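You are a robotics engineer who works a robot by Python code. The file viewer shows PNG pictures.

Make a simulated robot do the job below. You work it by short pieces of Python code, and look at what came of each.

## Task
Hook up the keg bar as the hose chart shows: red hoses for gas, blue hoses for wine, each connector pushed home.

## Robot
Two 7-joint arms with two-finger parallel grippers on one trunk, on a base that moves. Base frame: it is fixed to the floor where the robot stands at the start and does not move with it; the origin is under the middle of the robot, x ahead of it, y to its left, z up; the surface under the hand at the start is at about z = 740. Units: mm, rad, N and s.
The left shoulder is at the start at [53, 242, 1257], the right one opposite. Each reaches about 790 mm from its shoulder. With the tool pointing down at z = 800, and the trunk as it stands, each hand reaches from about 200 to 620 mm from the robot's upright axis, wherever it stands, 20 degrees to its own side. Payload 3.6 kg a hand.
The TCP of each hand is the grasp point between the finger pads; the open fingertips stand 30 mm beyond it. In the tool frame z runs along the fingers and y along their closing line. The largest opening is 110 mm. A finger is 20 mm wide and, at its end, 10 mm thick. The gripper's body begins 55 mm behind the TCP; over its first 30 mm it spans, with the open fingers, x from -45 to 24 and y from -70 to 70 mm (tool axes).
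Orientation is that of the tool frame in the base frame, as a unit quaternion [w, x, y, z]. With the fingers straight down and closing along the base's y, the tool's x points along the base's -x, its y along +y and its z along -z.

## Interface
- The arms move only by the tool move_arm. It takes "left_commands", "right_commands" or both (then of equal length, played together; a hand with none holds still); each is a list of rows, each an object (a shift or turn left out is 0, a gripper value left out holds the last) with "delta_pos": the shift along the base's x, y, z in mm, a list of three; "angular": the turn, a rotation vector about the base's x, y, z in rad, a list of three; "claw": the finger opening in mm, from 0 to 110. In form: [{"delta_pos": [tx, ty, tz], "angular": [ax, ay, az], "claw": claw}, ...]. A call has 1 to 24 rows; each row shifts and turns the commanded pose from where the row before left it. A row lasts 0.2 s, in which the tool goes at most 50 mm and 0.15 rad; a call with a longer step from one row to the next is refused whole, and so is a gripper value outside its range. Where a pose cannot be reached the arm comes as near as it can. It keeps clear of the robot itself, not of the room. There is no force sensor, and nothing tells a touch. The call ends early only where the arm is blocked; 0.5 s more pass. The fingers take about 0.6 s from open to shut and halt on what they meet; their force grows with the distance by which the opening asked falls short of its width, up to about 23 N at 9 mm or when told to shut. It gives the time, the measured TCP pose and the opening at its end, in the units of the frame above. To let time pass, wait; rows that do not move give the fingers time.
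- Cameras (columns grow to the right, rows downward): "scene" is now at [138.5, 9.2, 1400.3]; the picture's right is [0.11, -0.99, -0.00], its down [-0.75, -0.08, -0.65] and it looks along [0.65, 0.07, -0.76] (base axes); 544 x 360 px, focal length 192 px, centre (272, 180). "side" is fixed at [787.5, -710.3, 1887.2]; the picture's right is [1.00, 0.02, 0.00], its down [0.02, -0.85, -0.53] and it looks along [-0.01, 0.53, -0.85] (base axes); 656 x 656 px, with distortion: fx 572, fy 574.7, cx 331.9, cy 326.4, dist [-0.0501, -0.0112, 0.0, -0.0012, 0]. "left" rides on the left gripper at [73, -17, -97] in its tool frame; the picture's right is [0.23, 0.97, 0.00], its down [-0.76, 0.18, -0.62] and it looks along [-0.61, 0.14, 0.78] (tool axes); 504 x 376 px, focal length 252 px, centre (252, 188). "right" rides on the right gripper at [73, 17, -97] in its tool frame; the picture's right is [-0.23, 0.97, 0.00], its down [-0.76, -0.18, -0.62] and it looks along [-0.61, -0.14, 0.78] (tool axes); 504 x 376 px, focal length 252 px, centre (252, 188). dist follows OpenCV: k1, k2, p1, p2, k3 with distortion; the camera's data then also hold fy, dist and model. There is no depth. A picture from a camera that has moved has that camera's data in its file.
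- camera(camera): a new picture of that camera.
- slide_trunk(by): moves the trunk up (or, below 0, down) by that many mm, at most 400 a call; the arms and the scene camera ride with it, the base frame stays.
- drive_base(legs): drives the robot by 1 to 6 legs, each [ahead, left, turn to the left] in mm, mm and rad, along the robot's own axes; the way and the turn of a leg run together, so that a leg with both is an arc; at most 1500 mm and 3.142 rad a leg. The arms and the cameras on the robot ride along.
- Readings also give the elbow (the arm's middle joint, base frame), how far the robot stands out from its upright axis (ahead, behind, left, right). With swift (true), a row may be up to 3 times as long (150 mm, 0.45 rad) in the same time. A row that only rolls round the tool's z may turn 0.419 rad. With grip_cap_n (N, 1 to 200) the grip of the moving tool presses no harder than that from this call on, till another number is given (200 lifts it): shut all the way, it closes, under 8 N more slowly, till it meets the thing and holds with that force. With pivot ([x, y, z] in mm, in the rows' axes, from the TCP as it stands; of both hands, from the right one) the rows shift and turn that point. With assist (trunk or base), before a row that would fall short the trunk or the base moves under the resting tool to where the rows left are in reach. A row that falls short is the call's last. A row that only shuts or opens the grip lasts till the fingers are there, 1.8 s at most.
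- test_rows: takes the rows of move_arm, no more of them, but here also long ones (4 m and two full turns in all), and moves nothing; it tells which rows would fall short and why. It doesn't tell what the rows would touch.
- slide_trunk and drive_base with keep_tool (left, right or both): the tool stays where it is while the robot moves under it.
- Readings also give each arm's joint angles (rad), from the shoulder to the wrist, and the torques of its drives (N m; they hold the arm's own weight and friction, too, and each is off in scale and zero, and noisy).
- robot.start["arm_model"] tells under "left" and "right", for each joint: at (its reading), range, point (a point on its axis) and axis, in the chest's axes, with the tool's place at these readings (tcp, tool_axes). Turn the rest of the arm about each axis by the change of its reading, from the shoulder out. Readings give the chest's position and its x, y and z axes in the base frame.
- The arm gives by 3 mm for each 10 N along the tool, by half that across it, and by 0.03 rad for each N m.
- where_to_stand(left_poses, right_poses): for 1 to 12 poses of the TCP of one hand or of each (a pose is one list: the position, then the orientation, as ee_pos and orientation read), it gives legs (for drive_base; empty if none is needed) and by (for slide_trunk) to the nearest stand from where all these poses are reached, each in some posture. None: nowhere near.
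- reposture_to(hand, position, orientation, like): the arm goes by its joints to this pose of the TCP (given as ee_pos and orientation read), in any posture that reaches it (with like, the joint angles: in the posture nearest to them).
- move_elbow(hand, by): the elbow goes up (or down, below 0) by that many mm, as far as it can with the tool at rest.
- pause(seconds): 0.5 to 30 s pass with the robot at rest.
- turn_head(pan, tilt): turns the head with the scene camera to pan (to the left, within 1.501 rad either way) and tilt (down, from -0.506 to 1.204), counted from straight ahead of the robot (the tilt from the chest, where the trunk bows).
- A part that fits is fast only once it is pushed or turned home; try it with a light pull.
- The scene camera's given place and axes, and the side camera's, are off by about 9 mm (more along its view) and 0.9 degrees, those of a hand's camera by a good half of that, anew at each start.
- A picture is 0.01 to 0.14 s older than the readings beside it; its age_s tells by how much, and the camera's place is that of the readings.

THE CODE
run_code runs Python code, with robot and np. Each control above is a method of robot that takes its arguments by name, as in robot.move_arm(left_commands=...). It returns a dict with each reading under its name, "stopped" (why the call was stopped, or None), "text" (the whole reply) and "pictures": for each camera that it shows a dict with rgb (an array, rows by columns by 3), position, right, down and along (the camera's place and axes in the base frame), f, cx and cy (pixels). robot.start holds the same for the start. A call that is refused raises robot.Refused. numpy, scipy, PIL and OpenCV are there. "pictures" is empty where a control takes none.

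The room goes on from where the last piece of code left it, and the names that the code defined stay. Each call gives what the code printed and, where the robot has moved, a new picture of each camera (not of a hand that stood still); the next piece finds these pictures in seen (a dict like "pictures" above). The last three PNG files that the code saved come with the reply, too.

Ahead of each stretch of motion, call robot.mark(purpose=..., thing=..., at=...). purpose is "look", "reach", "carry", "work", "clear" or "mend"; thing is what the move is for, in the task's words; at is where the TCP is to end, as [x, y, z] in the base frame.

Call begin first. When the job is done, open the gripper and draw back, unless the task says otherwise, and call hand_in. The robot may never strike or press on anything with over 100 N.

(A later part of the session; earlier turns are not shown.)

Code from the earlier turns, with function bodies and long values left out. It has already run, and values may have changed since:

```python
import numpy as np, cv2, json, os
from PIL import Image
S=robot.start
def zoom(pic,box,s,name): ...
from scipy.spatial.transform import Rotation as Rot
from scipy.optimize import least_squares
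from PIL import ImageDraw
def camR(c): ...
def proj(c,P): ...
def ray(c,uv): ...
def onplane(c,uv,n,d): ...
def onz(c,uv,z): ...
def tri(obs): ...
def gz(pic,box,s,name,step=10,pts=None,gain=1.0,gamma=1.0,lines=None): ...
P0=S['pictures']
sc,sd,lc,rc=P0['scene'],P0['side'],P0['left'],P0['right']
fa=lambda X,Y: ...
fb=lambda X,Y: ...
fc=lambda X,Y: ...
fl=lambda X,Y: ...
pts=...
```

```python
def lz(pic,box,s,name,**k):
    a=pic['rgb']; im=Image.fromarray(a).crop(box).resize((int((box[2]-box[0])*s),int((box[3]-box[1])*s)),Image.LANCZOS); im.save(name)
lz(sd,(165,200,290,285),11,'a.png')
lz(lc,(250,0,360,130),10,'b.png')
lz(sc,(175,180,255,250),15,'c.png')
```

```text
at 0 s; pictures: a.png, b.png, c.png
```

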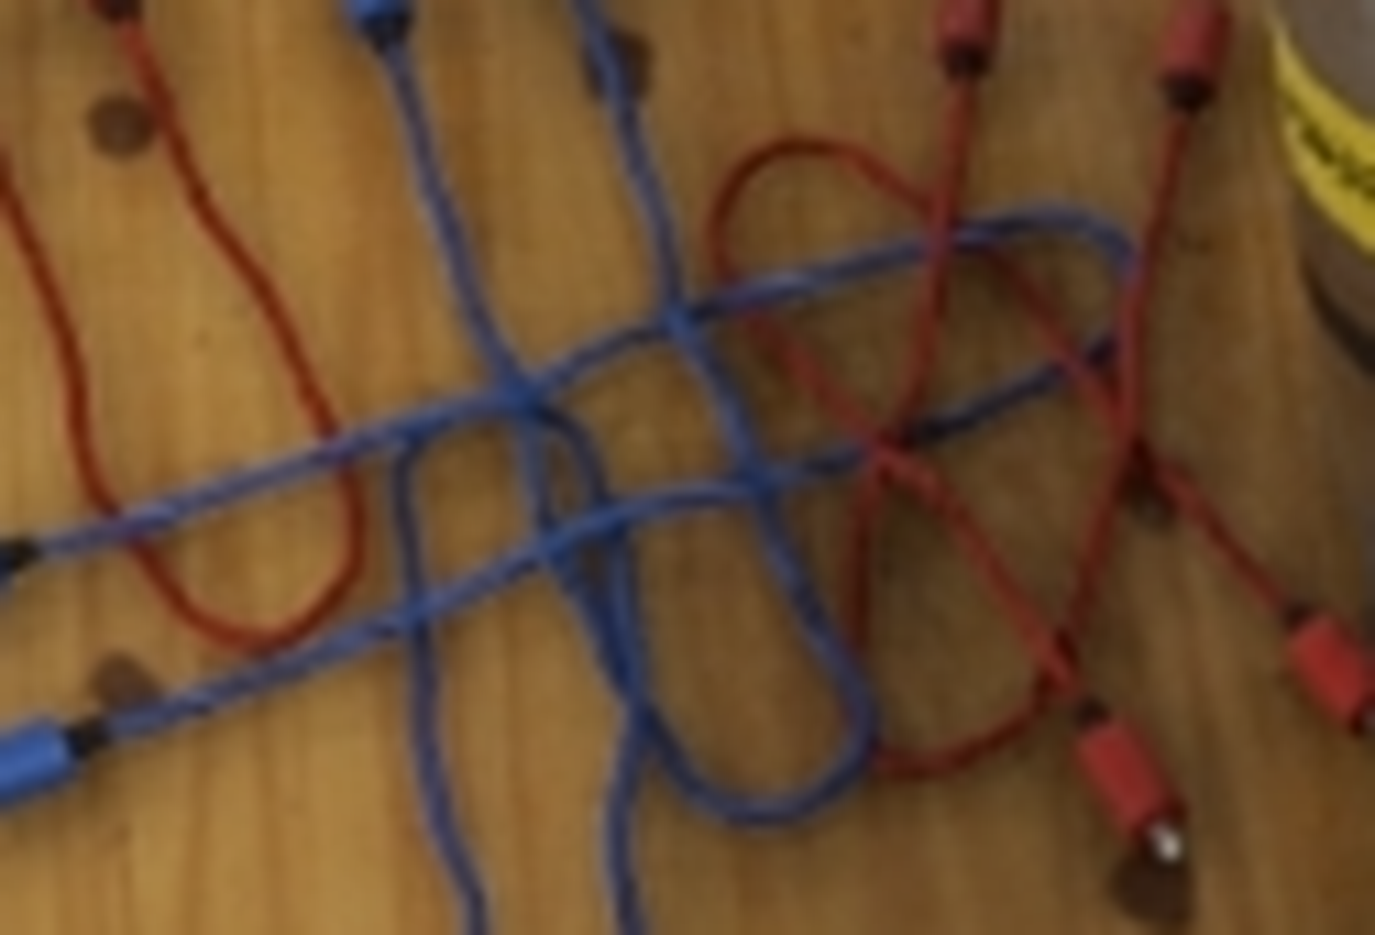

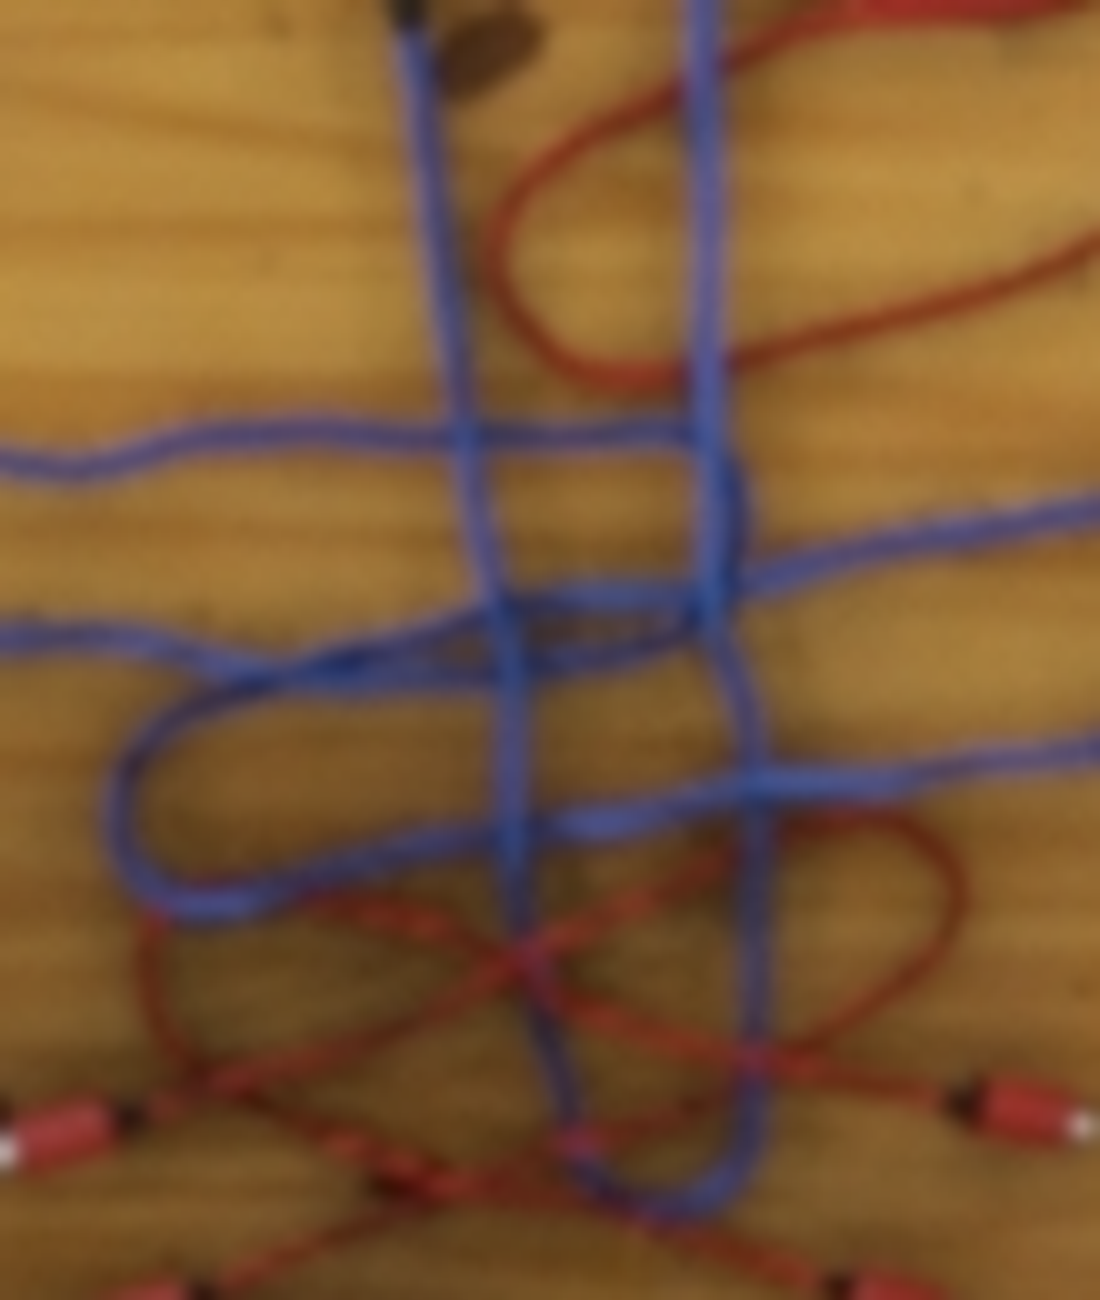

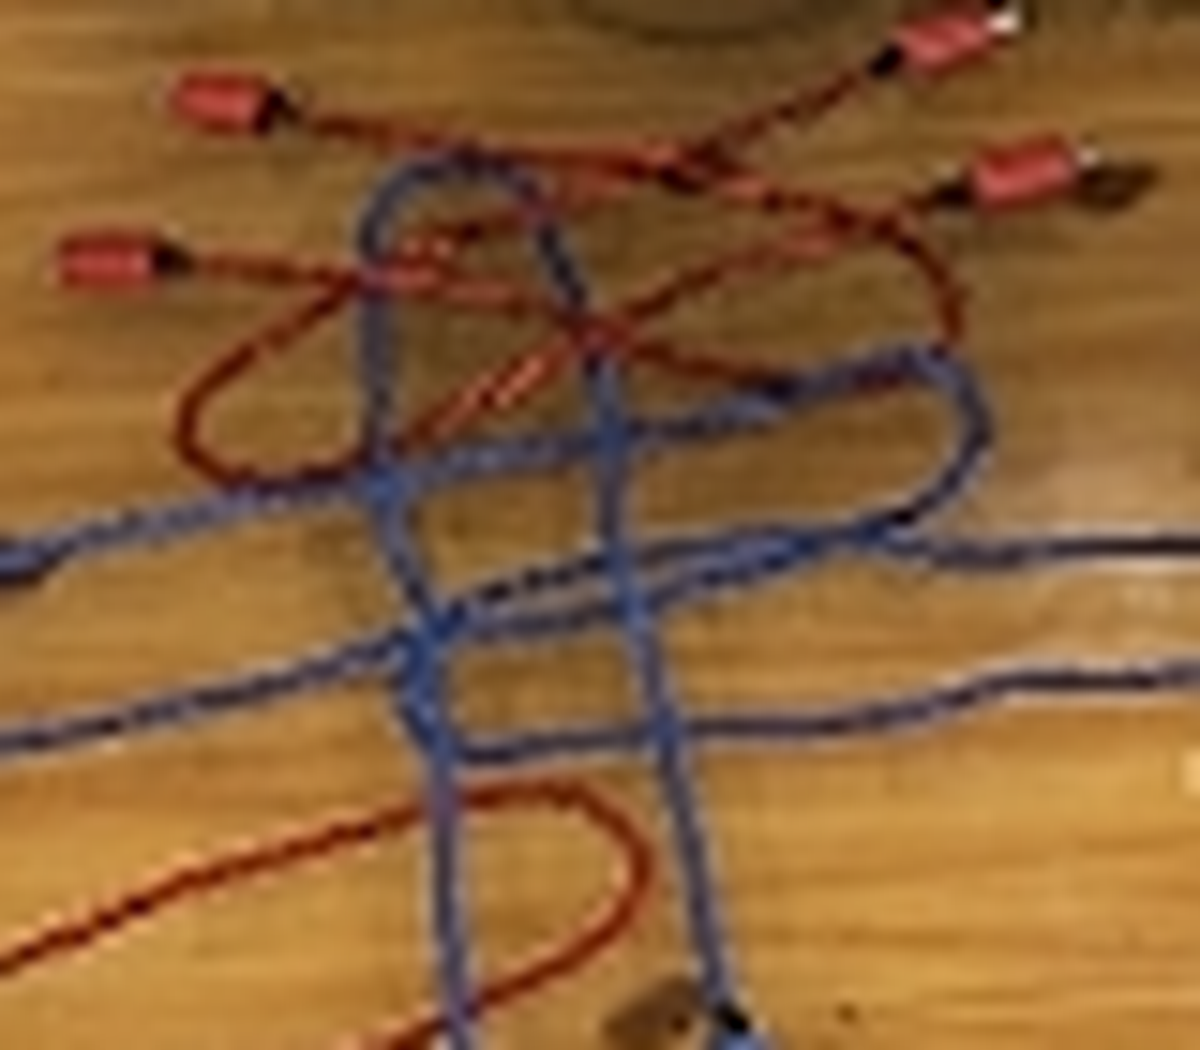

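```python
def q2R(q): return Rot.from_quat([q[1],q[2],q[3],q[0]]).as_matrix()
def R2q(R):
    x,y,z,w=Rot.from_matrix(R).as_quat(); return [w,x,y,z]
def adj(c,d):
    c2={k:v for k,v in c.items()}; R=camR(c); c2['position']=np.asarray(c['position'],float)+R@d[:3]
    R2=R@Rot.from_rotvec(d[3:6]).as_matrix(); c2['right'],c2['down'],c2['along']=R2.T; return c2
fs=lambda X,Y:(130+X/3.5,360+Y/3.5); fr=lambda X,Y:(120+X/4,130+Y/4)
pts.update({'R4a':[(sd,fs(702,291)),(rc,fr(499,165))],'R4b':[(sd,fs(727,358)),(rc,fr(447,191))],
'B4a':[(sd,fs(790,465)),(rc,fr(377,248))],'B4b':[(sd,fs(736,495)),(rc,fr(339,220))],
'knot1':[(sd,fs(657,367)),(rc,fr(428,136))],
'knot2':[(sd,fs(996,519)),(rc,fr(391,357)),(sc,(300+408/6,130+130/6))],
'knot3':[(sd,fs(1050,661)),(rc,fr(312,391)),(sc,(300+497/6,130+119/6))],
'knot4':[(sd,fc(620,1017)),(sc,fb(921,159)),(lc,fl(309,480))],
'knot5':[(sd,fc(542,986)),(sc,fb(882,211)),(lc,fl(350,415))],
'knot6':[(sd,fc(555,471)),(sc,fb(261,177)),(lc,fl(1000,519))],
'knot7':[(sd,fc(183,605)),(sc,fb(268,541)),(lc,fl(1023,40))],
})
cams={'sc':sc,'sd':sd,'lc':lc,'rc':rc}; cid={id(v):i for i,v in enumerate(cams.values())}
names=list(pts); X0=np.array([tri(pts[k])[0] for k in names])
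sig=[np.array([5,5,8,.009,.009,.009])]*2+[np.array([3,3,4,.005,.005,.005])]*2
def res(x):
    D=x[:24].reshape(4,6); zt=x[24]; X=x[25:].reshape(-1,3); C=[adj(c,d) for c,d in zip(cams.values(),D)]
    r=[D[i]/sig[i] for i in range(4)]+[[(zt-740)/5]]
    for k,P in zip(names,X):
        for c,uv in pts[k]: r.append((proj(C[cid[id(c)]],P)[0]-uv)/0.4)
        if k[0] in 'RB': r.append([(P[2]-zt-8.5)/0.5])
        if k.startswith('knot') or k.startswith('tab'): r.append([(P[2]-zt)/0.5])
    for grp in (['tap1 tfl','tap1 tfr','tap1 tbr','tap3 tfl','tap3 tfr','tap4 tfl','tap4 tfr'],['man tfl','man tfr'],[k for k in names if k[0]=='k' and k[1] in '1234'],['chart tl','chart tr']):
        z=np.array([X[names.index(k),2] for k in grp]); r.append((z-z.mean())/0.5)
    return np.concatenate(r)
sol=least_squares(res,np.r_[np.zeros(24),740,X0.ravel()],loss='soft_l1')
D=sol.x[:24].reshape(4,6); print(D*[1,1,1,57.3,57.3,57.3],sol.x[24],np.sqrt(np.mean(sol.fun**2)))
XB=dict(zip(names,sol.x[25:].reshape(-1,3)))
A=np.array([XB[k] for k in ['tap1 tfl','tap1 tfr','tap3 tfl','tap3 tfr','tap4 tfl','tap4 tfr']]); print(np.degrees(np.arctan(-np.polyfit(A[:,1],A[:,0],1)[0])))
A=np.array([XB[k] for k in names if k[0]=='k' and k[1] in '1234']); th=np.arctan(-np.polyfit(A[:,1],A[:,0],1)[0]); print(np.degrees(th))
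TH=th; RT=Rot.from_euler('z',TH).as_matrix()
for k in names: print(k,XB[k],RT.T@XB[k])
DC=dict(zip(['scene','side','left','right'],D))
```

```text
[[ 2.08  5.    6.35 -0.08 -0.17 -0.51]
 [ 1.74 -4.22  0.56  0.29 -0.15  0.52]
 [ 0.91  6.15 -1.46  0.06 -0.    0.83]
 [-2.29 -3.43  1.96 -0.15 -0.24 -0.47]] 742.1373136975548 0.6791280339077128
12.145195422024026
12.097013699240778
R1a [326.49 445.7  750.57] [412.65 367.39 750.57]
R1b [288.19 426.33 750.67] [371.13 356.47 750.67]
B1a [442.6  457.29 750.58] [528.6  354.38 750.58]
B1b [397.98 436.81 750.57] [480.69 343.71 750.57]
B2a [323.56 241.37 750.63] [366.96 168.21 750.63]
B2b [349.62 186.16 750.64] [380.87 108.76 750.64]
B3a [521.83  24.43 750.71] [515.36 -85.47 750.71]
B3b [483.63   9.34 750.71] [474.85 -92.22 750.71]
R2a [607.95 414.28 750.58] [681.27 277.67 750.58]
R2b [551.61 423.41 750.62] [628.09 298.41 750.62]
R3a [655.57 214.34 750.76] [685.94  72.19 750.76]
R3b [609.96 181.83 750.87] [634.53  49.97 750.87]
tap1 tfl [ 725.8   333.37 1152.71] [ 779.55  173.86 1152.71]
tap1 tfr [ 738.96  262.73 1153.04] [ 777.61  102.03 1153.04]
tap1 tbr [ 775.17  273.93 1152.57] [ 815.37  105.39 1152.57]
tap3 tfl [ 787.94   39.55 1152.61] [ 778.74 -126.45 1152.61]
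tap3 tfr [ 802.14  -28.92 1152.75] [ 778.27 -196.38 1152.75]
tap4 tfl [ 820.03 -108.24 1152.65] [ 779.14 -277.69 1152.65]
tap4 tfr [ 834.94 -176.73 1152.77] [ 779.36 -347.78 1152.77]
tap4 bfr [ 834.69 -175.85 1108.56] [ 779.3  -346.87 1108.56]
man tfl [ 739.66  265.89 1070.66] [ 778.96  104.98 1070.66]
man tfr [ 804.96  -38.15 1070.68] [ 779.09 -206.   1070.68]
man bfr [ 804.73  -38.02 1027.64] [ 778.89 -205.82 1027.64]
k1 tfl [664.35 332.48 988.85] [719.27 185.87 988.85]
k1 tfr [683.76 237.79 989.26] [718.41  89.21 989.26]
k2 tfl [695.2  187.18 988.72] [718.98  37.33 988.72]
k2 tfr [714.83  93.16 989.05] [718.48 -58.72 989.05]
k3 tfl [727.22  41.03 988.54] [ 719.66 -112.29  988.54]
k3 tfr [746.45 -52.82 988.59] [ 718.81 -208.08  988.59]
k4 tfl [ 758.56 -106.49  988.8 ] [ 719.4 -263.1  988.8]
k4 tfr [ 777.57 -199.02  988.88] [ 718.59 -357.56  988.88]
panel tr [ 884.11 -214.89 1170.42] [ 819.45 -395.4  1170.42]
reg tfl [ 671.78  466.34 1065.9 ] [ 754.59  315.2  1065.9 ]
tab fl [224.45 470.37 742.05] [318.04 412.89 742.05]
chart tl [ 520.5  -104.07 1006.4 ] [ 487.13 -210.84 1006.4 ]
chart tr [ 607.35 -518.06 1006.52] [ 485.3  -633.83 1006.52]
chart br [ 457.8  -548.61  742.48] [ 332.67 -632.37  742.48]
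tab br [1113.88 -631.68  742.15] [ 956.77 -851.09  742.15]
R4a [ 773.39 -269.62  750.68] [ 699.71 -425.71  750.68]
R4b [ 788.22 -310.5   750.53] [ 705.64 -468.79  750.53]
B4a [ 825.07 -373.4   750.65] [ 728.49 -538.01  750.65]
B4b [ 794.37 -390.98  750.72] [ 694.79 -548.77  750.72]
knot1 [ 746.96 -313.15  742.  ] [ 664.75 -462.74  742.  ]
knot2 [ 942.26 -400.86  742.16] [ 837.33 -589.43  742.16]
knot3 [ 967.21 -478.04  742.07] [ 845.55 -670.12  742.07]
knot4 [659.02  58.34 742.12] [656.61 -81.07 742.12]
knot5 [609.92  79.9  742.15] [613.12 -49.7  742.15]
knot6 [586.08 525.17 742.15] [683.13 390.69 742.15]
knot7 [338.76 395.14 742.13] [414.04 315.38 742.13]
at 0 s; pictures: none, as the robot has not moved
```

```python
scA,sdA,lcA,rcA=[adj(c,DC[k]) for c,k in zip((sc,sd,lc,rc),('scene','side','left','right'))]
NV=RT[:,0]
sock={}
for k,(uv,n) in {'T1':((409,289),779),'T2':((646,281),779),'T3':((877,272),779),'T4':((1100,264),779),'IN':((536,402),779),'A':((635,397),779),'B':((720,393),779),'C':((804,389),779),'D':((887,386),779),'OUT':((219,442),755),'G1':((421,551),719),'W1':((490,548),719)}.items():
    sock[k]=RT.T@onplane(scA,fa(*uv),NV,n); print(k,sock[k])
for k,uv in {'G1':(724,761),'W1':(632,761),'G2':(438,760),'W2':(350,760),'G3':(160,759),'W3':(68,758)}.items(): print(k,RT.T@onplane(lcA,fl(*uv),NV,719))
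for k,uv in {'G4':(758,341),'W4':(665,369),'W3':(974,275)}.items(): print(k,RT.T@onplane(rcA,fr(*uv),NV,719))
# plug tip / rear ends in side picture
ends={'R4a':(fs(668,301),fs(738,279)),'R4b':(fs(690,370),fs(763,346)),'R5a':(fs(563,587),fs(643,579)),'R5b':(fs(570,673),fs(651,658)),'B4a':(fs(782,432),fs(802,503)),'B4b':(fs(729,461),fs(746,534)),
'B2a':(fc(85,783),fc(153,761)),'B2b':(fc(110,850),fc(178,827)),'B3a':(fc(389,1090),fc(383,1024)),'B3b':(fc(319,1110),fc(317,1042)),'R3a':(fc(650,831),fc(610,782)),'R3b':(fc(567,873),fc(533,818))}
for k,(a,b) in ends.items():
    A=RT.T@onz(sdA,a,750.6);B=RT.T@onz(sdA,b,750.6); print(k,A,B,np.linalg.norm(A-B).round(1),np.degrees(np.arctan2(*(A-B)[[1,0]])).round(0))
for k,(a,b) in {'R1a':((128,558),(215,534)),'R1b':((120,635),(211,610)),'B1a':((209,370),(288,351)),'B1b':((203,436),(287,425))}.items():
    A=RT.T@onz(scA,fb(*a),750.6);B=RT.T@onz(scA,fb(*b),750.6); print(k,A,B,np.linalg.norm(A-B).round(1),np.degrees(np.arctan2(*(A-B)[[1,0]])).round(0))
for k,(a,b) in {'R2a':((870,531),(812,514)),'R2b':((920,451),(860,440))}.items():
    A=RT.T@onz(lcA,fl(*a),750.6);B=RT.T@onz(lcA,fl(*b),750.6); print(k,A,B,np.linalg.norm(A-B).round(1),np.degrees(np.arctan2(*(A-B)[[1,0]])).round(0))
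def hl(P,f): 
    Q=np.array([onz(sdA,f(*p),745) for p in P]); return np.linalg.norm(np.diff(Q,axis=0),axis=1).sum()
print('R4',hl([(738,279),(830,252),(890,222),(1000,186),(1040,190),(1066,220),(1040,260),(975,288),(900,300),(763,346)],fs))
print('R5',hl([(643,579),(750,570),(830,538),(930,521),(985,530),(1011,565),(985,600),(900,630),(800,633),(651,658)],fs))
print('B4',hl([(802,503),(830,610),(870,735),(915,805),(975,960),(975,1010),(940,1032),(895,1010),(850,930),(815,840),(805,760),(775,665),(746,534)],fs))
print('R1',hl([(127,587),(165,680),(172,735),(200,778),(230,793),(262,775),(268,735),(235,660),(205,620),(185,567)],fc))
print('B2',hl([(153,761),(290,718),(390,675),(520,638),(550,655),(535,690),(420,735),(350,752),(178,827)],fc))
print('B1',hl([(351,553),(380,650),(420,740),(455,820),(445,848),(410,858),(380,835),(335,750),(330,705),(283,575)],fc))
print('B3',hl([(383,1024),(365,880),(372,820),(360,740),(335,705),(290,728),(292,820),(313,885),(317,1042)],fc))
print('R2',hl([(570,600),(550,720),(525,805),(495,833),(465,838),(448,800),(458,740),(478,690),(491,590)],fc))
print('R3',hl([(610,782),(555,725),(490,645),(440,613),(410,620),(400,655),(430,695),(485,745),(533,818)],fc))
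# overlay keg circles and robot column
L=[]
ang=np.linspace(0,2*np.pi,50)
for l in (137.5,-10.7,-160,-310.3):
    for z in (742,900):
        L.append(proj(sdA,np.c_[755+60*np.cos(ang),l+60*np.sin(ang),0*ang+z]@RT.T))
for z,r in ((742,150),(600,170),(900,130)):
    L.append(proj(sdA,np.c_[r*np.cos(ang),r*np.sin(ang),0*ang+z]))
gz(sd,(0,130,420,530),3,'a.png',step=20,lines=L)
```

```text
T1 [ 779.    141.68 1118.75]
T2 [ 779.     -9.32 1118.17]
T3 [ 779.   -161.28 1118.36]
T4 [ 779.  -312.6 1118.1]
IN [ 779.     75.28 1037.54]
A [ 779.      5.42 1037.93]
B [ 779.    -55.23 1038.04]
C [ 779.   -115.84 1038.19]
D [ 779.   -176.47 1037.6 ]
OUT [ 755.    288.72 1032.14]
G1 [719.   167.53 959.56]
W1 [719.   118.46 958.87]
G1 [719.   163.35 963.26]
W1 [719.   113.91 963.29]
G2 [719.     9.97 962.5 ]
W2 [719.   -37.08 962.53]
G3 [ 719.   -138.53  961.74]
W3 [ 719.   -187.72  960.92]
G4 [ 719.   -287.22  958.64]
W4 [ 719.   -335.34  958.4 ]
W3 [ 719.   -184.38  958.57]
R4a [ 678.51 -427.64  750.6 ] [ 722.25 -422.52  750.6 ] 44.0 -173.0
R4b [ 683.19 -471.78  750.6 ] [ 728.14 -466.17  750.6 ] 45.3 -173.0
R5a [ 590.26 -579.27  750.6 ] [ 634.53 -583.81  750.6 ] 44.5 174.0
R5b [ 586.59 -625.1   750.6 ] [ 631.15 -626.13  750.6 ] 44.6 179.0
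B4a [ 728.01 -518.5   750.6 ] [ 730.3  -560.52  750.6 ] 42.1 93.0
B4b [ 694.69 -528.79  750.6 ] [ 695.68 -571.09  750.6 ] 42.3 91.0
B2a [345.31 162.05 750.6 ] [389.54 171.36 750.6 ] 45.2 -168.0
B2b [359.45 103.52 750.6 ] [402.87 113.13 750.6 ] 44.5 -168.0
B3a [ 515.17 -110.22  750.6 ] [516.33 -63.17 750.6 ] 47.1 -91.0
B3b [ 473.5  -115.62  750.6 ] [476.36 -67.96 750.6 ] 47.7 -93.0
R3a [696.52  48.22 750.6 ] [677.79  92.71 750.6 ] 48.3 -67.0
R3b [640.4   26.09 750.6 ] [625.42  73.72 750.6 ] 49.9 -73.0
R1a [408.22 385.29 750.6 ] [417.56 341.5  750.6 ] 44.8 102.0
R1b [366.59 375.43 750.6 ] [375.32 331.37 750.6 ] 44.9 101.0
B1a [523.3  375.65 750.6 ] [532.39 330.52 750.6 ] 46.0 101.0
B1b [478.69 366.05 750.6 ] [481.3  318.32 750.6 ] 47.8 93.0
R2a [688.58 299.69 750.6 ] [676.21 257.29 750.6 ] 44.2 74.0
R2b [631.99 318.52 750.6 ] [624.83 277.68 750.6 ] 41.5 80.0
R4 432.24872907601446
R5 434.2939431952327
B4 571.0608425637879
R1 442.29247956820194
B2 563.9331087587399
B1 573.9647819893905
B3 547.2320035829263
R2 445.95306620717326
R3 419.0745720935463
at 0 s; pictures: a.png
```

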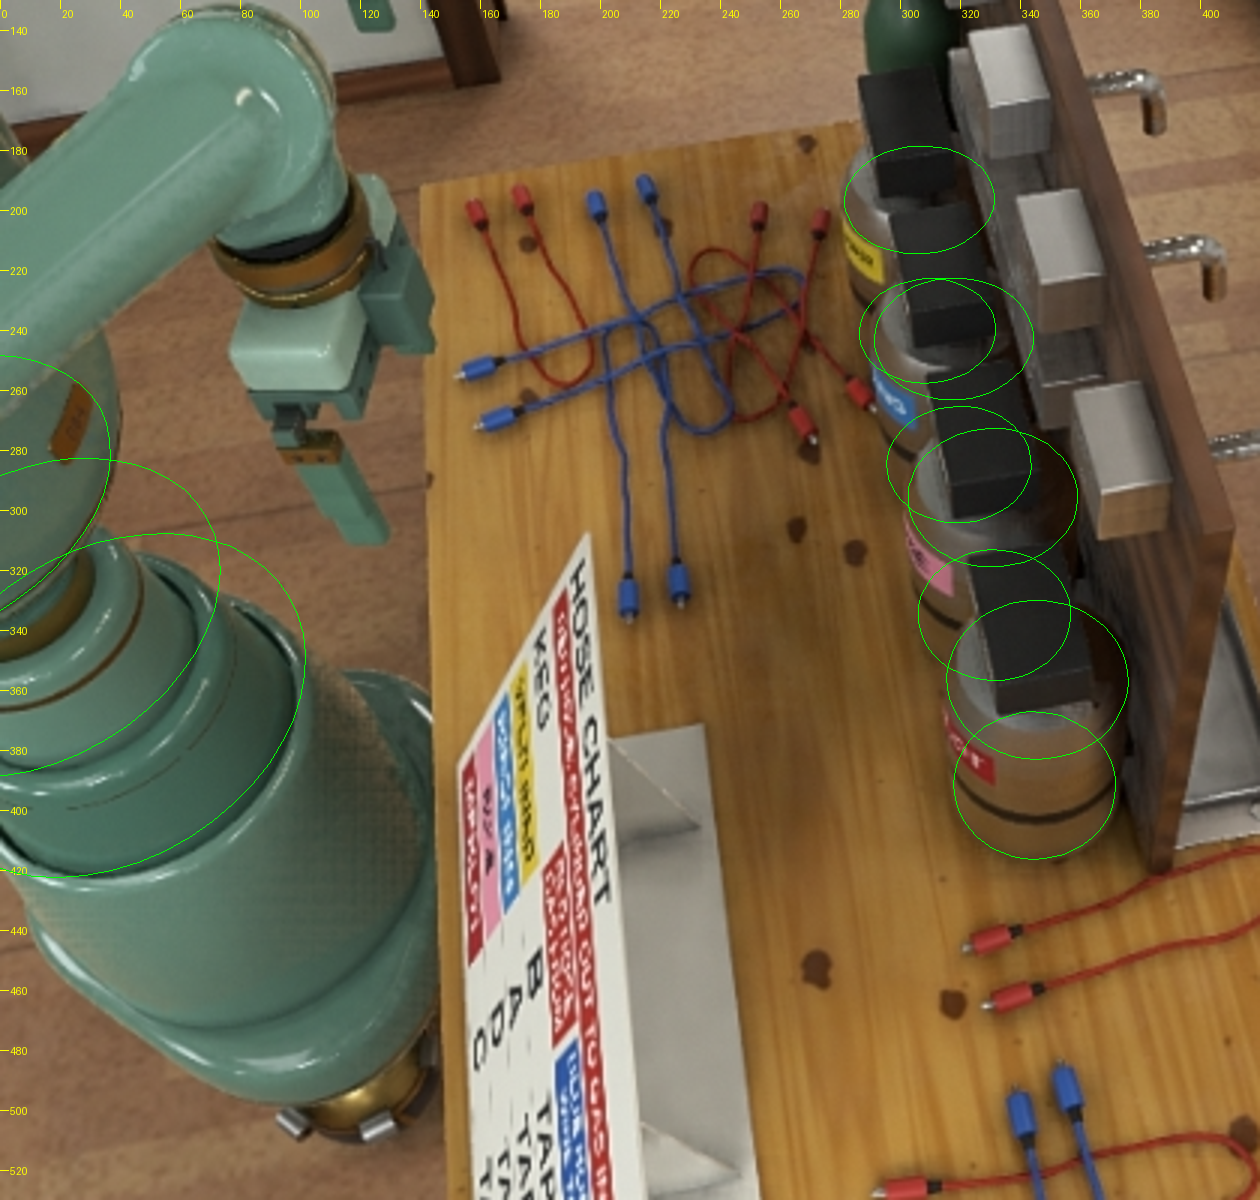

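```python
import time
AM={h:{k:np.array(v) for k,v in S['arm_model'][h].items()} for h in ('left','right')}
def rod(a,t):
    K=np.array([[0,-a[2],a[1]],[a[2],0,-a[0]],[-a[1],a[0],0]]); return np.eye(3)+np.sin(t)*K+(1-np.cos(t))*K@K
for h in AM:
    AM[h]['axis']=AM[h]['axis']/np.linalg.norm(AM[h]['axis'],axis=1)[:,None]
    u,_,vt=np.linalg.svd(AM[h]['tool_axes'].T); AM[h]['R0']=u@vt
def fk(h,q):
    m=AM[h];R=np.eye(3);t=np.zeros(3);ax=[];ps=[]
    for i in range(7):
        ax.append(R@m['axis'][i]);ps.append(R@m['point'][i]+t)
        Ri=rod(m['axis'][i],q[i]-m['at'][i]); t=t+R@(m['point'][i]-Ri@m['point'][i]); R=R@Ri
    return R@m['tcp']+t,R@m['R0'],np.array(ax),np.array(ps)
def ik(h,p,R,q0,iters=60,null=0.0):
    m=AM[h];lo,hi=m['range'].T;q=np.array(q0,float)
    for it in range(iters):
        pp,RR,ax,ps=fk(h,q); e=np.r_[(p-pp)/300,Rot.from_matrix(R@RR.T).as_rotvec()]
        J=np.r_[np.cross(ax,pp-ps).T/300,ax.T]
        W=np.ones(7)
        for _ in range(2):
            Jw=J*W; Jp=W[:,None]*(Jw.T@np.linalg.inv(Jw@Jw.T+1e-4*np.eye(6))); dq=Jp@e
            bad=((q<=lo+1e-6)&(dq<0))|((q>=hi-1e-6)&(dq>0))
            if not bad.any(): break
            W[bad]=0
        if null and it<iters-8:
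            g=-1/(hi-q+.05)**2+1/(q-lo+.05)**2; g=np.clip(g*null,-.1,.1); dq=dq+(np.eye(7)-Jp@J)@(g*W)
        elif np.linalg.norm(e)<2e-4: break
        q=np.clip(q+dq*min(1,.4/max(1e-9,np.abs(dq).max())),lo,hi)
    return q,np.linalg.norm(e)
CT=np.array(S['chest axes']).T
def chest_at(bn,bl,hd=0,dz=0):   # chest pose in the bar's frame for a stand
    Rz=Rot.from_euler('z',hd,degrees=True).as_matrix()
    return np.array([bn,bl,0])+Rz@np.array([33.9,-1,1258.7+dz]),Rz@CT
def toolR(psi,a):
    psi,a=np.radians([psi,a]);c,s=np.cos(psi),np.sin(psi)
    z=np.array([np.cos(a)*c,np.cos(a)*s,-np.sin(a)]);x=np.array([-np.sin(a)*c,-np.sin(a)*s,-np.cos(a)])
    return np.c_[x,np.cross(z,x),z]
def ikT(h,p,R,ch,q0,**k): return ik(h,ch[1].T@(p-ch[0]),ch[1].T@R,q0,**k)
def joints_T(h,q,ch):
    pp,RR,ax,ps=fk(h,q); return ps@ch[1].T+ch[0]
rng=np.random.default_rng(0)
def all_ik(h,p,R,ch,n=14):
    lo,hi=AM[h]['range'].T;out=[]
    for i in range(n):
        q0=rng.uniform(lo,hi); q0[:4]=AM[h]['at'][:4]*0+[1.2,.6,-1.2,1.3]+rng.normal(0,.4,4)
        q,e=ikT(h,p,R,ch,np.clip(q0,lo,hi),iters=50,null=.02)
        if e<2e-3 and all(np.abs(q-o).max()>.6 for o in out): out.append(q)
    return out
t0=time.time()
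ch=chest_at(110,0,0,-50)
for h in ('left','right'):
  for nm,p,psi in (('k2',[706,-37,960],0),('T2',[766,-9,1118],0),('B3a',[515,-85,750],-91),('R2b',[628,298,750],80),('B2b',[381,109,750],-168)):
    R=toolR(psi,60);tcp=np.array(p)-23*R[:,2]
    for q in all_ik(h,tcp,R,ch): print(h,nm,q,joints_T(h,q,ch)[3].round())
print(time.time()-t0)
r=robot.test_rows(left_commands=[{'delta_pos':[50,0,-300],'angular':[0,0,-1.3]}]); print(r)
```

```text
left k2 [ 0.87 -0.4  -0.42  1.25  2.22  2.03  2.96] [ 380.  108. 1024.]
left k2 [ 1.13 -0.09 -0.97  1.25  2.86  1.98 -2.86] [ 438.  190. 1065.]
left k2 [ 1.76 -0.01 -1.93  1.25 -2.27  1.32 -2.1 ] [ 475.  211. 1227.]
left k2 [ 1.4   0.02 -1.39  1.25  1.32 -1.75  1.74] [ 466.  220. 1131.]
left T2 [ 1.55 -0.12 -0.91  0.92  1.32 -2.03  1.45] [ 470.  180. 1192.]
left T2 [ 1.85 -0.02 -1.56  0.92  1.78 -1.65  1.46] [ 469.  206. 1264.]
left T2 [ 1.99 -0.04 -1.86  0.92 -1.98  1.46 -2.58] [ 460.  201. 1299.]
left B3a [ 0.96  0.21 -1.51  1.4  -2.29  1.04  2.41] [ 402.  277. 1008.]
left B3a [ 1.05  0.21 -1.64  1.4   1.45 -0.94 -0.16] [ 417.  277. 1027.]
left R2b [ 0.53 -0.06 -0.08  1.22  0.11 -1.97  2.1 ] [321. 221. 937.]
left R2b [ 0.59  0.16 -0.43  1.22  2.24  2.1  -2.17] [334. 280. 947.]
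left R2b [ 1.09  0.49 -1.52  1.22  1.32 -1.84  2.87] [ 406.  363. 1051.]
left R2b [ 1.41  0.42 -2.13  1.22 -2.43  1.5  -1.1 ] [ 445.  345. 1119.]
left B2b [ 0.75  0.54 -1.3   1.72  1.92 -1.93 -1.21] [343. 377. 990.]
left B2b [ 1.11  0.55 -1.76  1.72 -2.04  1.5   0.91] [ 398.  380. 1054.]
right k2 [ 1.85  0.18 -2.05  1.46  1.58 -1.2   1.78] [ 472. -273. 1252.]
right k2 [ 1.83  0.19 -2.02  1.46 -2.24  1.23 -2.04] [ 472. -276. 1248.]
right k2 [ 0.96  0.01 -0.73  1.46  0.97 -2.12  1.46] [ 416. -225. 1023.]
right k2 [ 1.06  0.1  -0.9   1.46  2.86  2.05 -2.96] [ 432. -252. 1046.]
right T2 [ 1.81  0.03 -1.48  0.98  1.73 -1.71  1.48] [ 472. -224. 1255.]
right T2 [ 1.99  0.02 -1.85  0.98 -2.    1.46 -2.57] [ 462. -220. 1300.]
right T2 [ 1.44 -0.17 -0.64  0.98  1.12 -2.18  1.4 ] [ 465. -171. 1163.]
right B3a [ 1.35 -0.02 -2.1   1.26 -2.39  1.83 -0.68] [ 455. -210. 1097.]
right B3a [ 0.38 -0.32 -0.48  1.26  0.37 -2.5   3.  ] [ 271. -131.  935.]
right B3a [ 0.73  0.01 -1.14  1.26  2.3   2.69 -1.71] [ 358. -219.  963.]
right B3a [ 1.06  0.07 -1.66  1.26  1.71 -2.26 -2.57] [ 421. -235. 1028.]
right B3a [ 0.36 -0.36 -0.43  1.26  1.52  2.45 -2.1 ] [ 266. -122.  937.]
right B2b [ 1.08 -0.3  -1.79  0.92 -2.09  1.77  0.49] [ 403. -124. 1043.]
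right B2b [ 0.91 -0.29 -1.49  0.92  1.94 -2.02 -1.45] [ 378. -127. 1010.]
right B2b [ 0.6  -0.4  -0.91  0.92  2.72  2.48 -0.17] [ 314. -100.  973.]
7.300902605056763
{'stopped': None, 'text': 'every row is in reach', 'every row is in reach': '', 'pictures': {}}
at 0 s; pictures: scene, side
```

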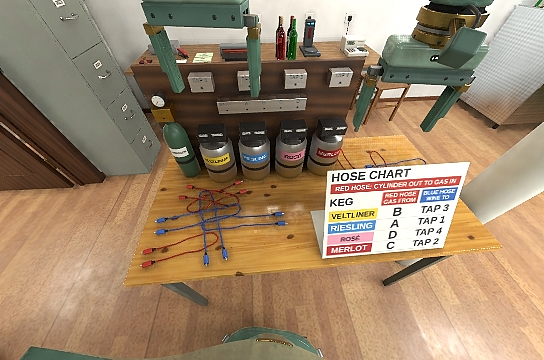

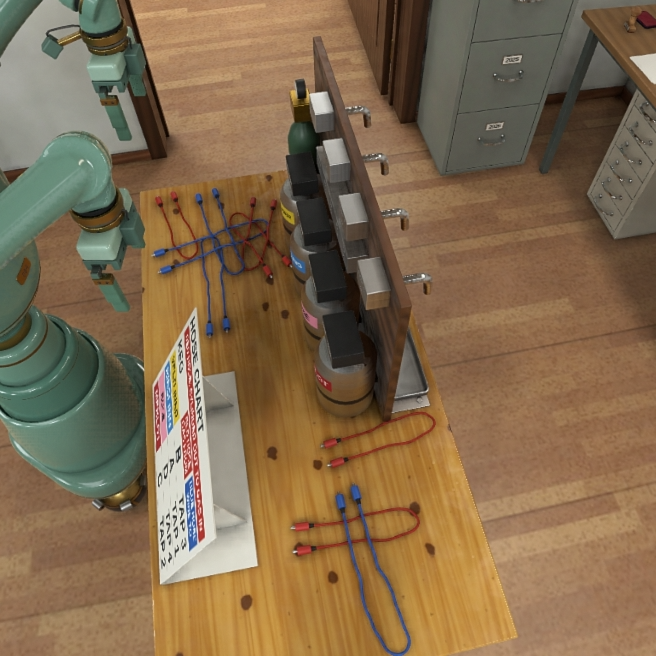

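```python
def sub1(a,u,v):
    u=u-a*(a@u);v=v-a*(a@v); return np.arctan2(a@np.cross(u,v),u@v)
def solve_ang(k,a,u,c):   # k.Rot(a,t)u=c
    p=(k@a)*(a@u);A=k@u-p;B=k@np.cross(a,u);r=np.hypot(A,B)
    if abs(c-p)>r: return []
    f=np.arctan2(B,A);g=np.arccos((c-p)/r); return [f+g,f-g]
def dec3(a1,a2,a3,R):
    out=[]
    for t2 in solve_ang(a1,a2,a3,a1@R@a3):
        R2=rod(a2,t2);t1=sub1(a1,R2@a3,R@a3);R3=(rod(a1,t1)@R2).T@R
        u=np.cross(a3,a2);out.append((t1,t2,sub1(a3,u,R3@u)))
    return out
wrap=lambda x:(x+np.pi)%(2*np.pi)-np.pi
def ikc(h,p,R,ch,sw):
    # sw: swivel, 0 = elbow at its top, positive = outward
    m=AM[h];p=ch[1].T@(p-ch[0]);R=ch[1].T@R;Sx=m['point'][1];E=m['point'][3];W0=m['point'][5];ax=m['axis'];lo,hi=m['range'].T
    W=p+R@m['R0'].T@(W0-m['tcp']);d=np.linalg.norm(W-Sx);out=[]
    u=W0-E;k=Sx-E
    for t4 in solve_ang(k,ax[3],u,(u@u+k@k-d*d)/2):
        q4=wrap(m['at'][3]+t4)
        if not lo[3]<=q4<=hi[3]: continue
        R4=rod(ax[3],t4);w=(E+R4@u-Sx)/d;e=E-Sx;e=e-w*(w@e);e/=np.linalg.norm(e)
        w2=(W-Sx)/d;up=ch[1][2];e2=up-w2*(w2@up);e2/=np.linalg.norm(e2);e2=rod(w2,np.radians(sw)*(-1 if h=='left' else 1))@e2
        Rs=np.c_[w2,e2,np.cross(w2,e2)]@np.c_[w,e,np.cross(w,e)].T
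        for ts in dec3(*ax[:3],Rs):
            for tw in dec3(*ax[4:],(Rs@R4).T@R@m['R0'].T):
                q=wrap(m['at']+np.r_[ts,t4,tw]);mg=np.minimum(q-lo,hi-q)
                if mg[:4].min()>0: out.append((q,mg.min()))
    return out
def swivel(h,q,ch):
    J=joints_T(h,q,ch);w=J[5]-J[1];w/=np.linalg.norm(w)
    return np.degrees(sub1(w,np.array([0,0,1.]),J[3]-J[1]))*(-1 if h=='left' else 1)
ch0=chest_at(0,0,-12.1)
for h in AM: print(h,swivel(h,AM[h]['at'],ch0))
G=23.
def table(h,ch,items,br):
    for nm,p,psi,a in items:
        R=toolR(psi,a);tcp=np.array(p,float)-G*R[:,2];s=''
        for sw in (15,35,55,80):
            o=[x for x in ikc(h,tcp,R,ch,sw) if np.sign(x[0][5])==br]
            s+=' | '+(('%5.2f %5.2f %5.2f m%5.2f'%(*o[0][0][4:],o[0][1])) if o else ' '*24)
        W=tcp-190*R[:,2];print('%-4s d%3.0f'%(nm,np.linalg.norm(W-ch[0]-ch[1]@AM[h]['point'][1])),s)
LI=[('R2a',[681,278,750],74,70),('R2b',[628,298,750],80,60),('OUT',[742,289,1032],0,70),('R3b',[634,50,750],-73,60),('G2',[706,12,961],0,60),('A',[766,5,1038],0,60),('B3a',[515,-85,750],-91,60),('W3',[706,-185,961],0,60),('B2a',[367,168,750],-168,60),('B1a',[529,354,750],101,60),('R1a',[412,367,750],102,60),('B',[766,-55,1038],0,60),('T1',[766,142,1118],0,60),('T3',[766,-161,1118],0,60)]
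print('left N');table('left',chest_at(120,-100,0,-50),LI,-1)
print('left P');table('left',chest_at(120,-100,0,-50),LI,1)
print('right P');table('right',chest_at(120,100,45,0),LI,1)
```

```text
left 72.73861837468033
right 75.78659489167588
left N
R2a  d555  |                          |                          |  1.73 -1.12  2.29 m 0.36 |  1.47 -1.37  2.30 m 0.70
R2b  d517  |                          |                          |  1.51 -1.30  2.76 m 0.24 |  1.33 -1.59  2.71 m 0.29
OUT  d518  |                          |                          |  2.28 -1.07  0.61 m 0.17 |  2.00 -1.39  0.79 m 0.71
R3b  d509  |                          |                          |  2.39 -0.41 -0.92 m 0.28 |  1.90 -0.71 -0.59 m 0.79
G2   d450  |                          |  1.61 -0.72  1.76 m 0.04 |  1.54 -1.02  1.76 m 0.33 |  1.45 -1.40  1.73 m 0.76
A    d505  |                          |  2.09 -0.82  1.29 m 0.08 |  1.87 -1.08  1.41 m 0.39 |  1.67 -1.42  1.48 m 0.77
B3a  d455  |                          |                          |  1.62 -0.25 -0.22 m 0.17 |  1.52 -0.63 -0.22 m 0.59
W3   d540  |                          |  2.02 -0.95  1.69 m 0.08 |  1.79 -1.18  1.77 m 0.19 |  1.56 -1.47  1.80 m 0.27
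B2a  d407  |                          |                          |  2.06 -1.09 -1.83 m 0.19 |  1.95 -1.54 -1.65 m 0.66
B1a  d477  |                          |                          |  1.55 -1.42  3.11 m-0.11 |  1.42 -1.76  3.08 m-0.07
R1a  d397  |                          |                          |  1.31 -1.51 -2.93 m 0.07 |  1.27 -1.85 -3.05 m-0.05
B    d524  |                          |  2.14 -0.90  1.34 m 0.14 |  1.91 -1.14  1.47 m 0.44 |  1.68 -1.46  1.53 m 0.60
T1   d496  |                          |                          |  2.10 -1.08  1.05 m 0.26 |  1.88 -1.44  1.19 m 0.00
T3   d580  |                          |  2.47 -1.25  1.26 m 0.11 |  2.17 -1.40  1.37 m 0.17 |  1.85 -1.61  1.45 m 0.21
left P
R2a  d555  |                          |                          | -2.02  1.12 -1.46 m 0.36 | -2.44  1.37 -1.62 m 0.42
R2b  d517  |                          |                          | -2.36  1.30 -1.11 m 0.31 | -2.76  1.59 -1.37 m 0.10
OUT  d518  |                          |                          | -1.44  1.07 -3.11 m-0.11 | -1.93  1.39  3.14 m-0.13
R3b  d509  |                          |                          | -0.96  0.41  2.01 m 0.28 | -1.60  0.71  2.18 m 0.79
G2   d450  |                          | -1.90  0.72 -1.75 m 0.04 | -2.15  1.02 -1.93 m 0.33 | -2.48  1.40 -2.21 m 0.38
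A    d505  |                          | -1.48  0.82 -2.28 m 0.08 | -1.86  1.08 -2.31 m 0.39 | -2.28  1.42 -2.48 m 0.53
B3a  d455  |                          |                          | -1.65  0.25  2.79 m 0.17 | -1.94  0.63  2.59 m 0.41
W3   d540  |                          | -1.63  0.95 -1.96 m 0.08 | -2.00  1.18 -2.02 m 0.19 | -2.44  1.47 -2.19 m 0.27
B2a  d407  |                          |                          | -1.68  1.09  0.72 m 0.19 | -2.09  1.54  0.59 m 0.66
B1a  d477  |                          |                          | -2.41  1.42 -0.84 m 0.30 | -2.81  1.76 -1.15 m 0.05
R1a  d397  |                          |                          | -2.71  1.51 -0.67 m 0.15 | -3.05  1.85 -1.08 m-0.19
B    d524  |                          | -1.47  0.90 -2.27 m 0.14 | -1.86  1.14 -2.30 m 0.44 | -2.30  1.46 -2.45 m 0.55
T1   d496  |                          |                          | -1.63  1.08 -2.68 m 0.26 | -2.08  1.44 -2.77 m 0.00
T3   d580  |                          | -1.37  1.25 -2.57 m 0.11 | -1.77  1.40 -2.57 m 0.17 | -2.25  1.61 -2.66 m 0.21
right P
R2a  d513  |                          |                          | -1.93  0.44 -2.82 m 0.18 | -2.19  0.75 -3.09 m-0.09
R2b  d484  |                          |                          | -2.72  0.32 -2.07 m 0.15 | -2.47  0.55 -2.78 m 0.22
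OUT  d470  |                          |                          | -1.92  1.30 -1.84 m 0.03 | -2.36  1.70 -2.03 m 0.50
R3b  d462  |                          |                          | -2.37  1.43 -0.41 m 0.30 | -2.78  1.80 -0.72 m 0.08
G2   d296  | -2.92  0.74 -0.60 m-0.06 | -2.77  0.94 -1.09 m 0.10 | -2.76  1.19 -1.49 m 0.11 | -2.88  1.52 -1.95 m-0.02
A    d334  | -2.35  0.40 -1.02 m 0.01 | -2.24  0.72 -1.48 m 0.27 | -2.33  1.05 -1.79 m 0.35 | -2.55  1.48 -2.16 m 0.31
B3a  d377  |                          |                          | -2.70  1.53 -0.05 m 0.17 | -3.04  1.89 -0.48 m-0.18
W3   d329  |  2.86  0.43 -0.59 m 0.00 | -2.81  0.49 -1.44 m 0.06 | -2.55  0.71 -2.02 m 0.32 | -2.54  1.07 -2.51 m 0.27
B2a  d418  |                          |                          | -1.54  0.57  1.49 m 0.10 | -1.93  0.99  1.40 m 0.56
B1a  d483  |                          |                          | -2.58  0.26 -2.29 m 0.21 | -2.34  0.52 -3.01 m-0.01
R1a  d451  |                          |                          | -3.07  0.55 -1.71 m-0.21 | -2.85  0.68 -2.37 m 0.01
B    d333  | -2.52  0.32 -0.98 m 0.07 | -2.26  0.62 -1.57 m 0.30 | -2.30  0.95 -1.91 m 0.34 | -2.49  1.37 -2.28 m 0.34
T1   d377  |                          | -1.79  0.93 -1.71 m 0.06 | -2.07  1.30 -1.84 m 0.33 | -2.45  1.77 -2.12 m 0.26
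T3   d357  |                          | -1.48  0.46 -2.46 m 0.09 | -1.79  0.82 -2.50 m 0.24 | -2.11  1.29 -2.68 m 0.32
at 0 s; pictures: none, as the robot has not moved
```

```python
def boxlines(lo,hi):
    c=np.array([[x,y,z] for x in (lo[0],hi[0]) for y in (lo[1],hi[1]) for z in (lo[2],hi[2])],float)
    return [c[[i,j]] for i in range(8) for j in range(i+1,8) if bin(i^j).count('1')==1]
def gboxes(w,h='right'):
    s=1 if h=='right' else -1
    return [((-10,w/2,-42),(10,w/2+13,30)),((-10,-w/2-13,-42),(10,-w/2,30)),((-24,-58,-72),(24,58,-55)),((-24,-60,-102),(26,60,-72)),((-48,-28,-120),(-24,28,-58)),((66,s*18-14,-120),(95,s*18+14,-88))]
for cam,name,box,s in ((scA,'a.png',(340,0,520,140),7),(sdA,'b.png',(20,0,170,330),4)):
    L=[]
    for h in AM:
        R=q2R(S[h+'_orientation']);p=np.array(S[h+'_ee_pos'])
        for lo,hi in gboxes(110,h):
            for e in boxlines(lo,hi): L.append(proj(cam,e@R.T+p))
        for z,r in ((-135,38),):
            L.append(proj(cam,np.c_[r*np.cos(ang),r*np.sin(ang),0*ang+z]@R.T+p))
        J=fk(h,AM[h]['at'])[3]@CT.T+S['chest position']
        L.append(proj(cam,J[[3,5,6]]))
    gz(cam,box,s,name,step=20,lines=L)
```

```text
at 0 s; pictures: a.png, b.png
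```

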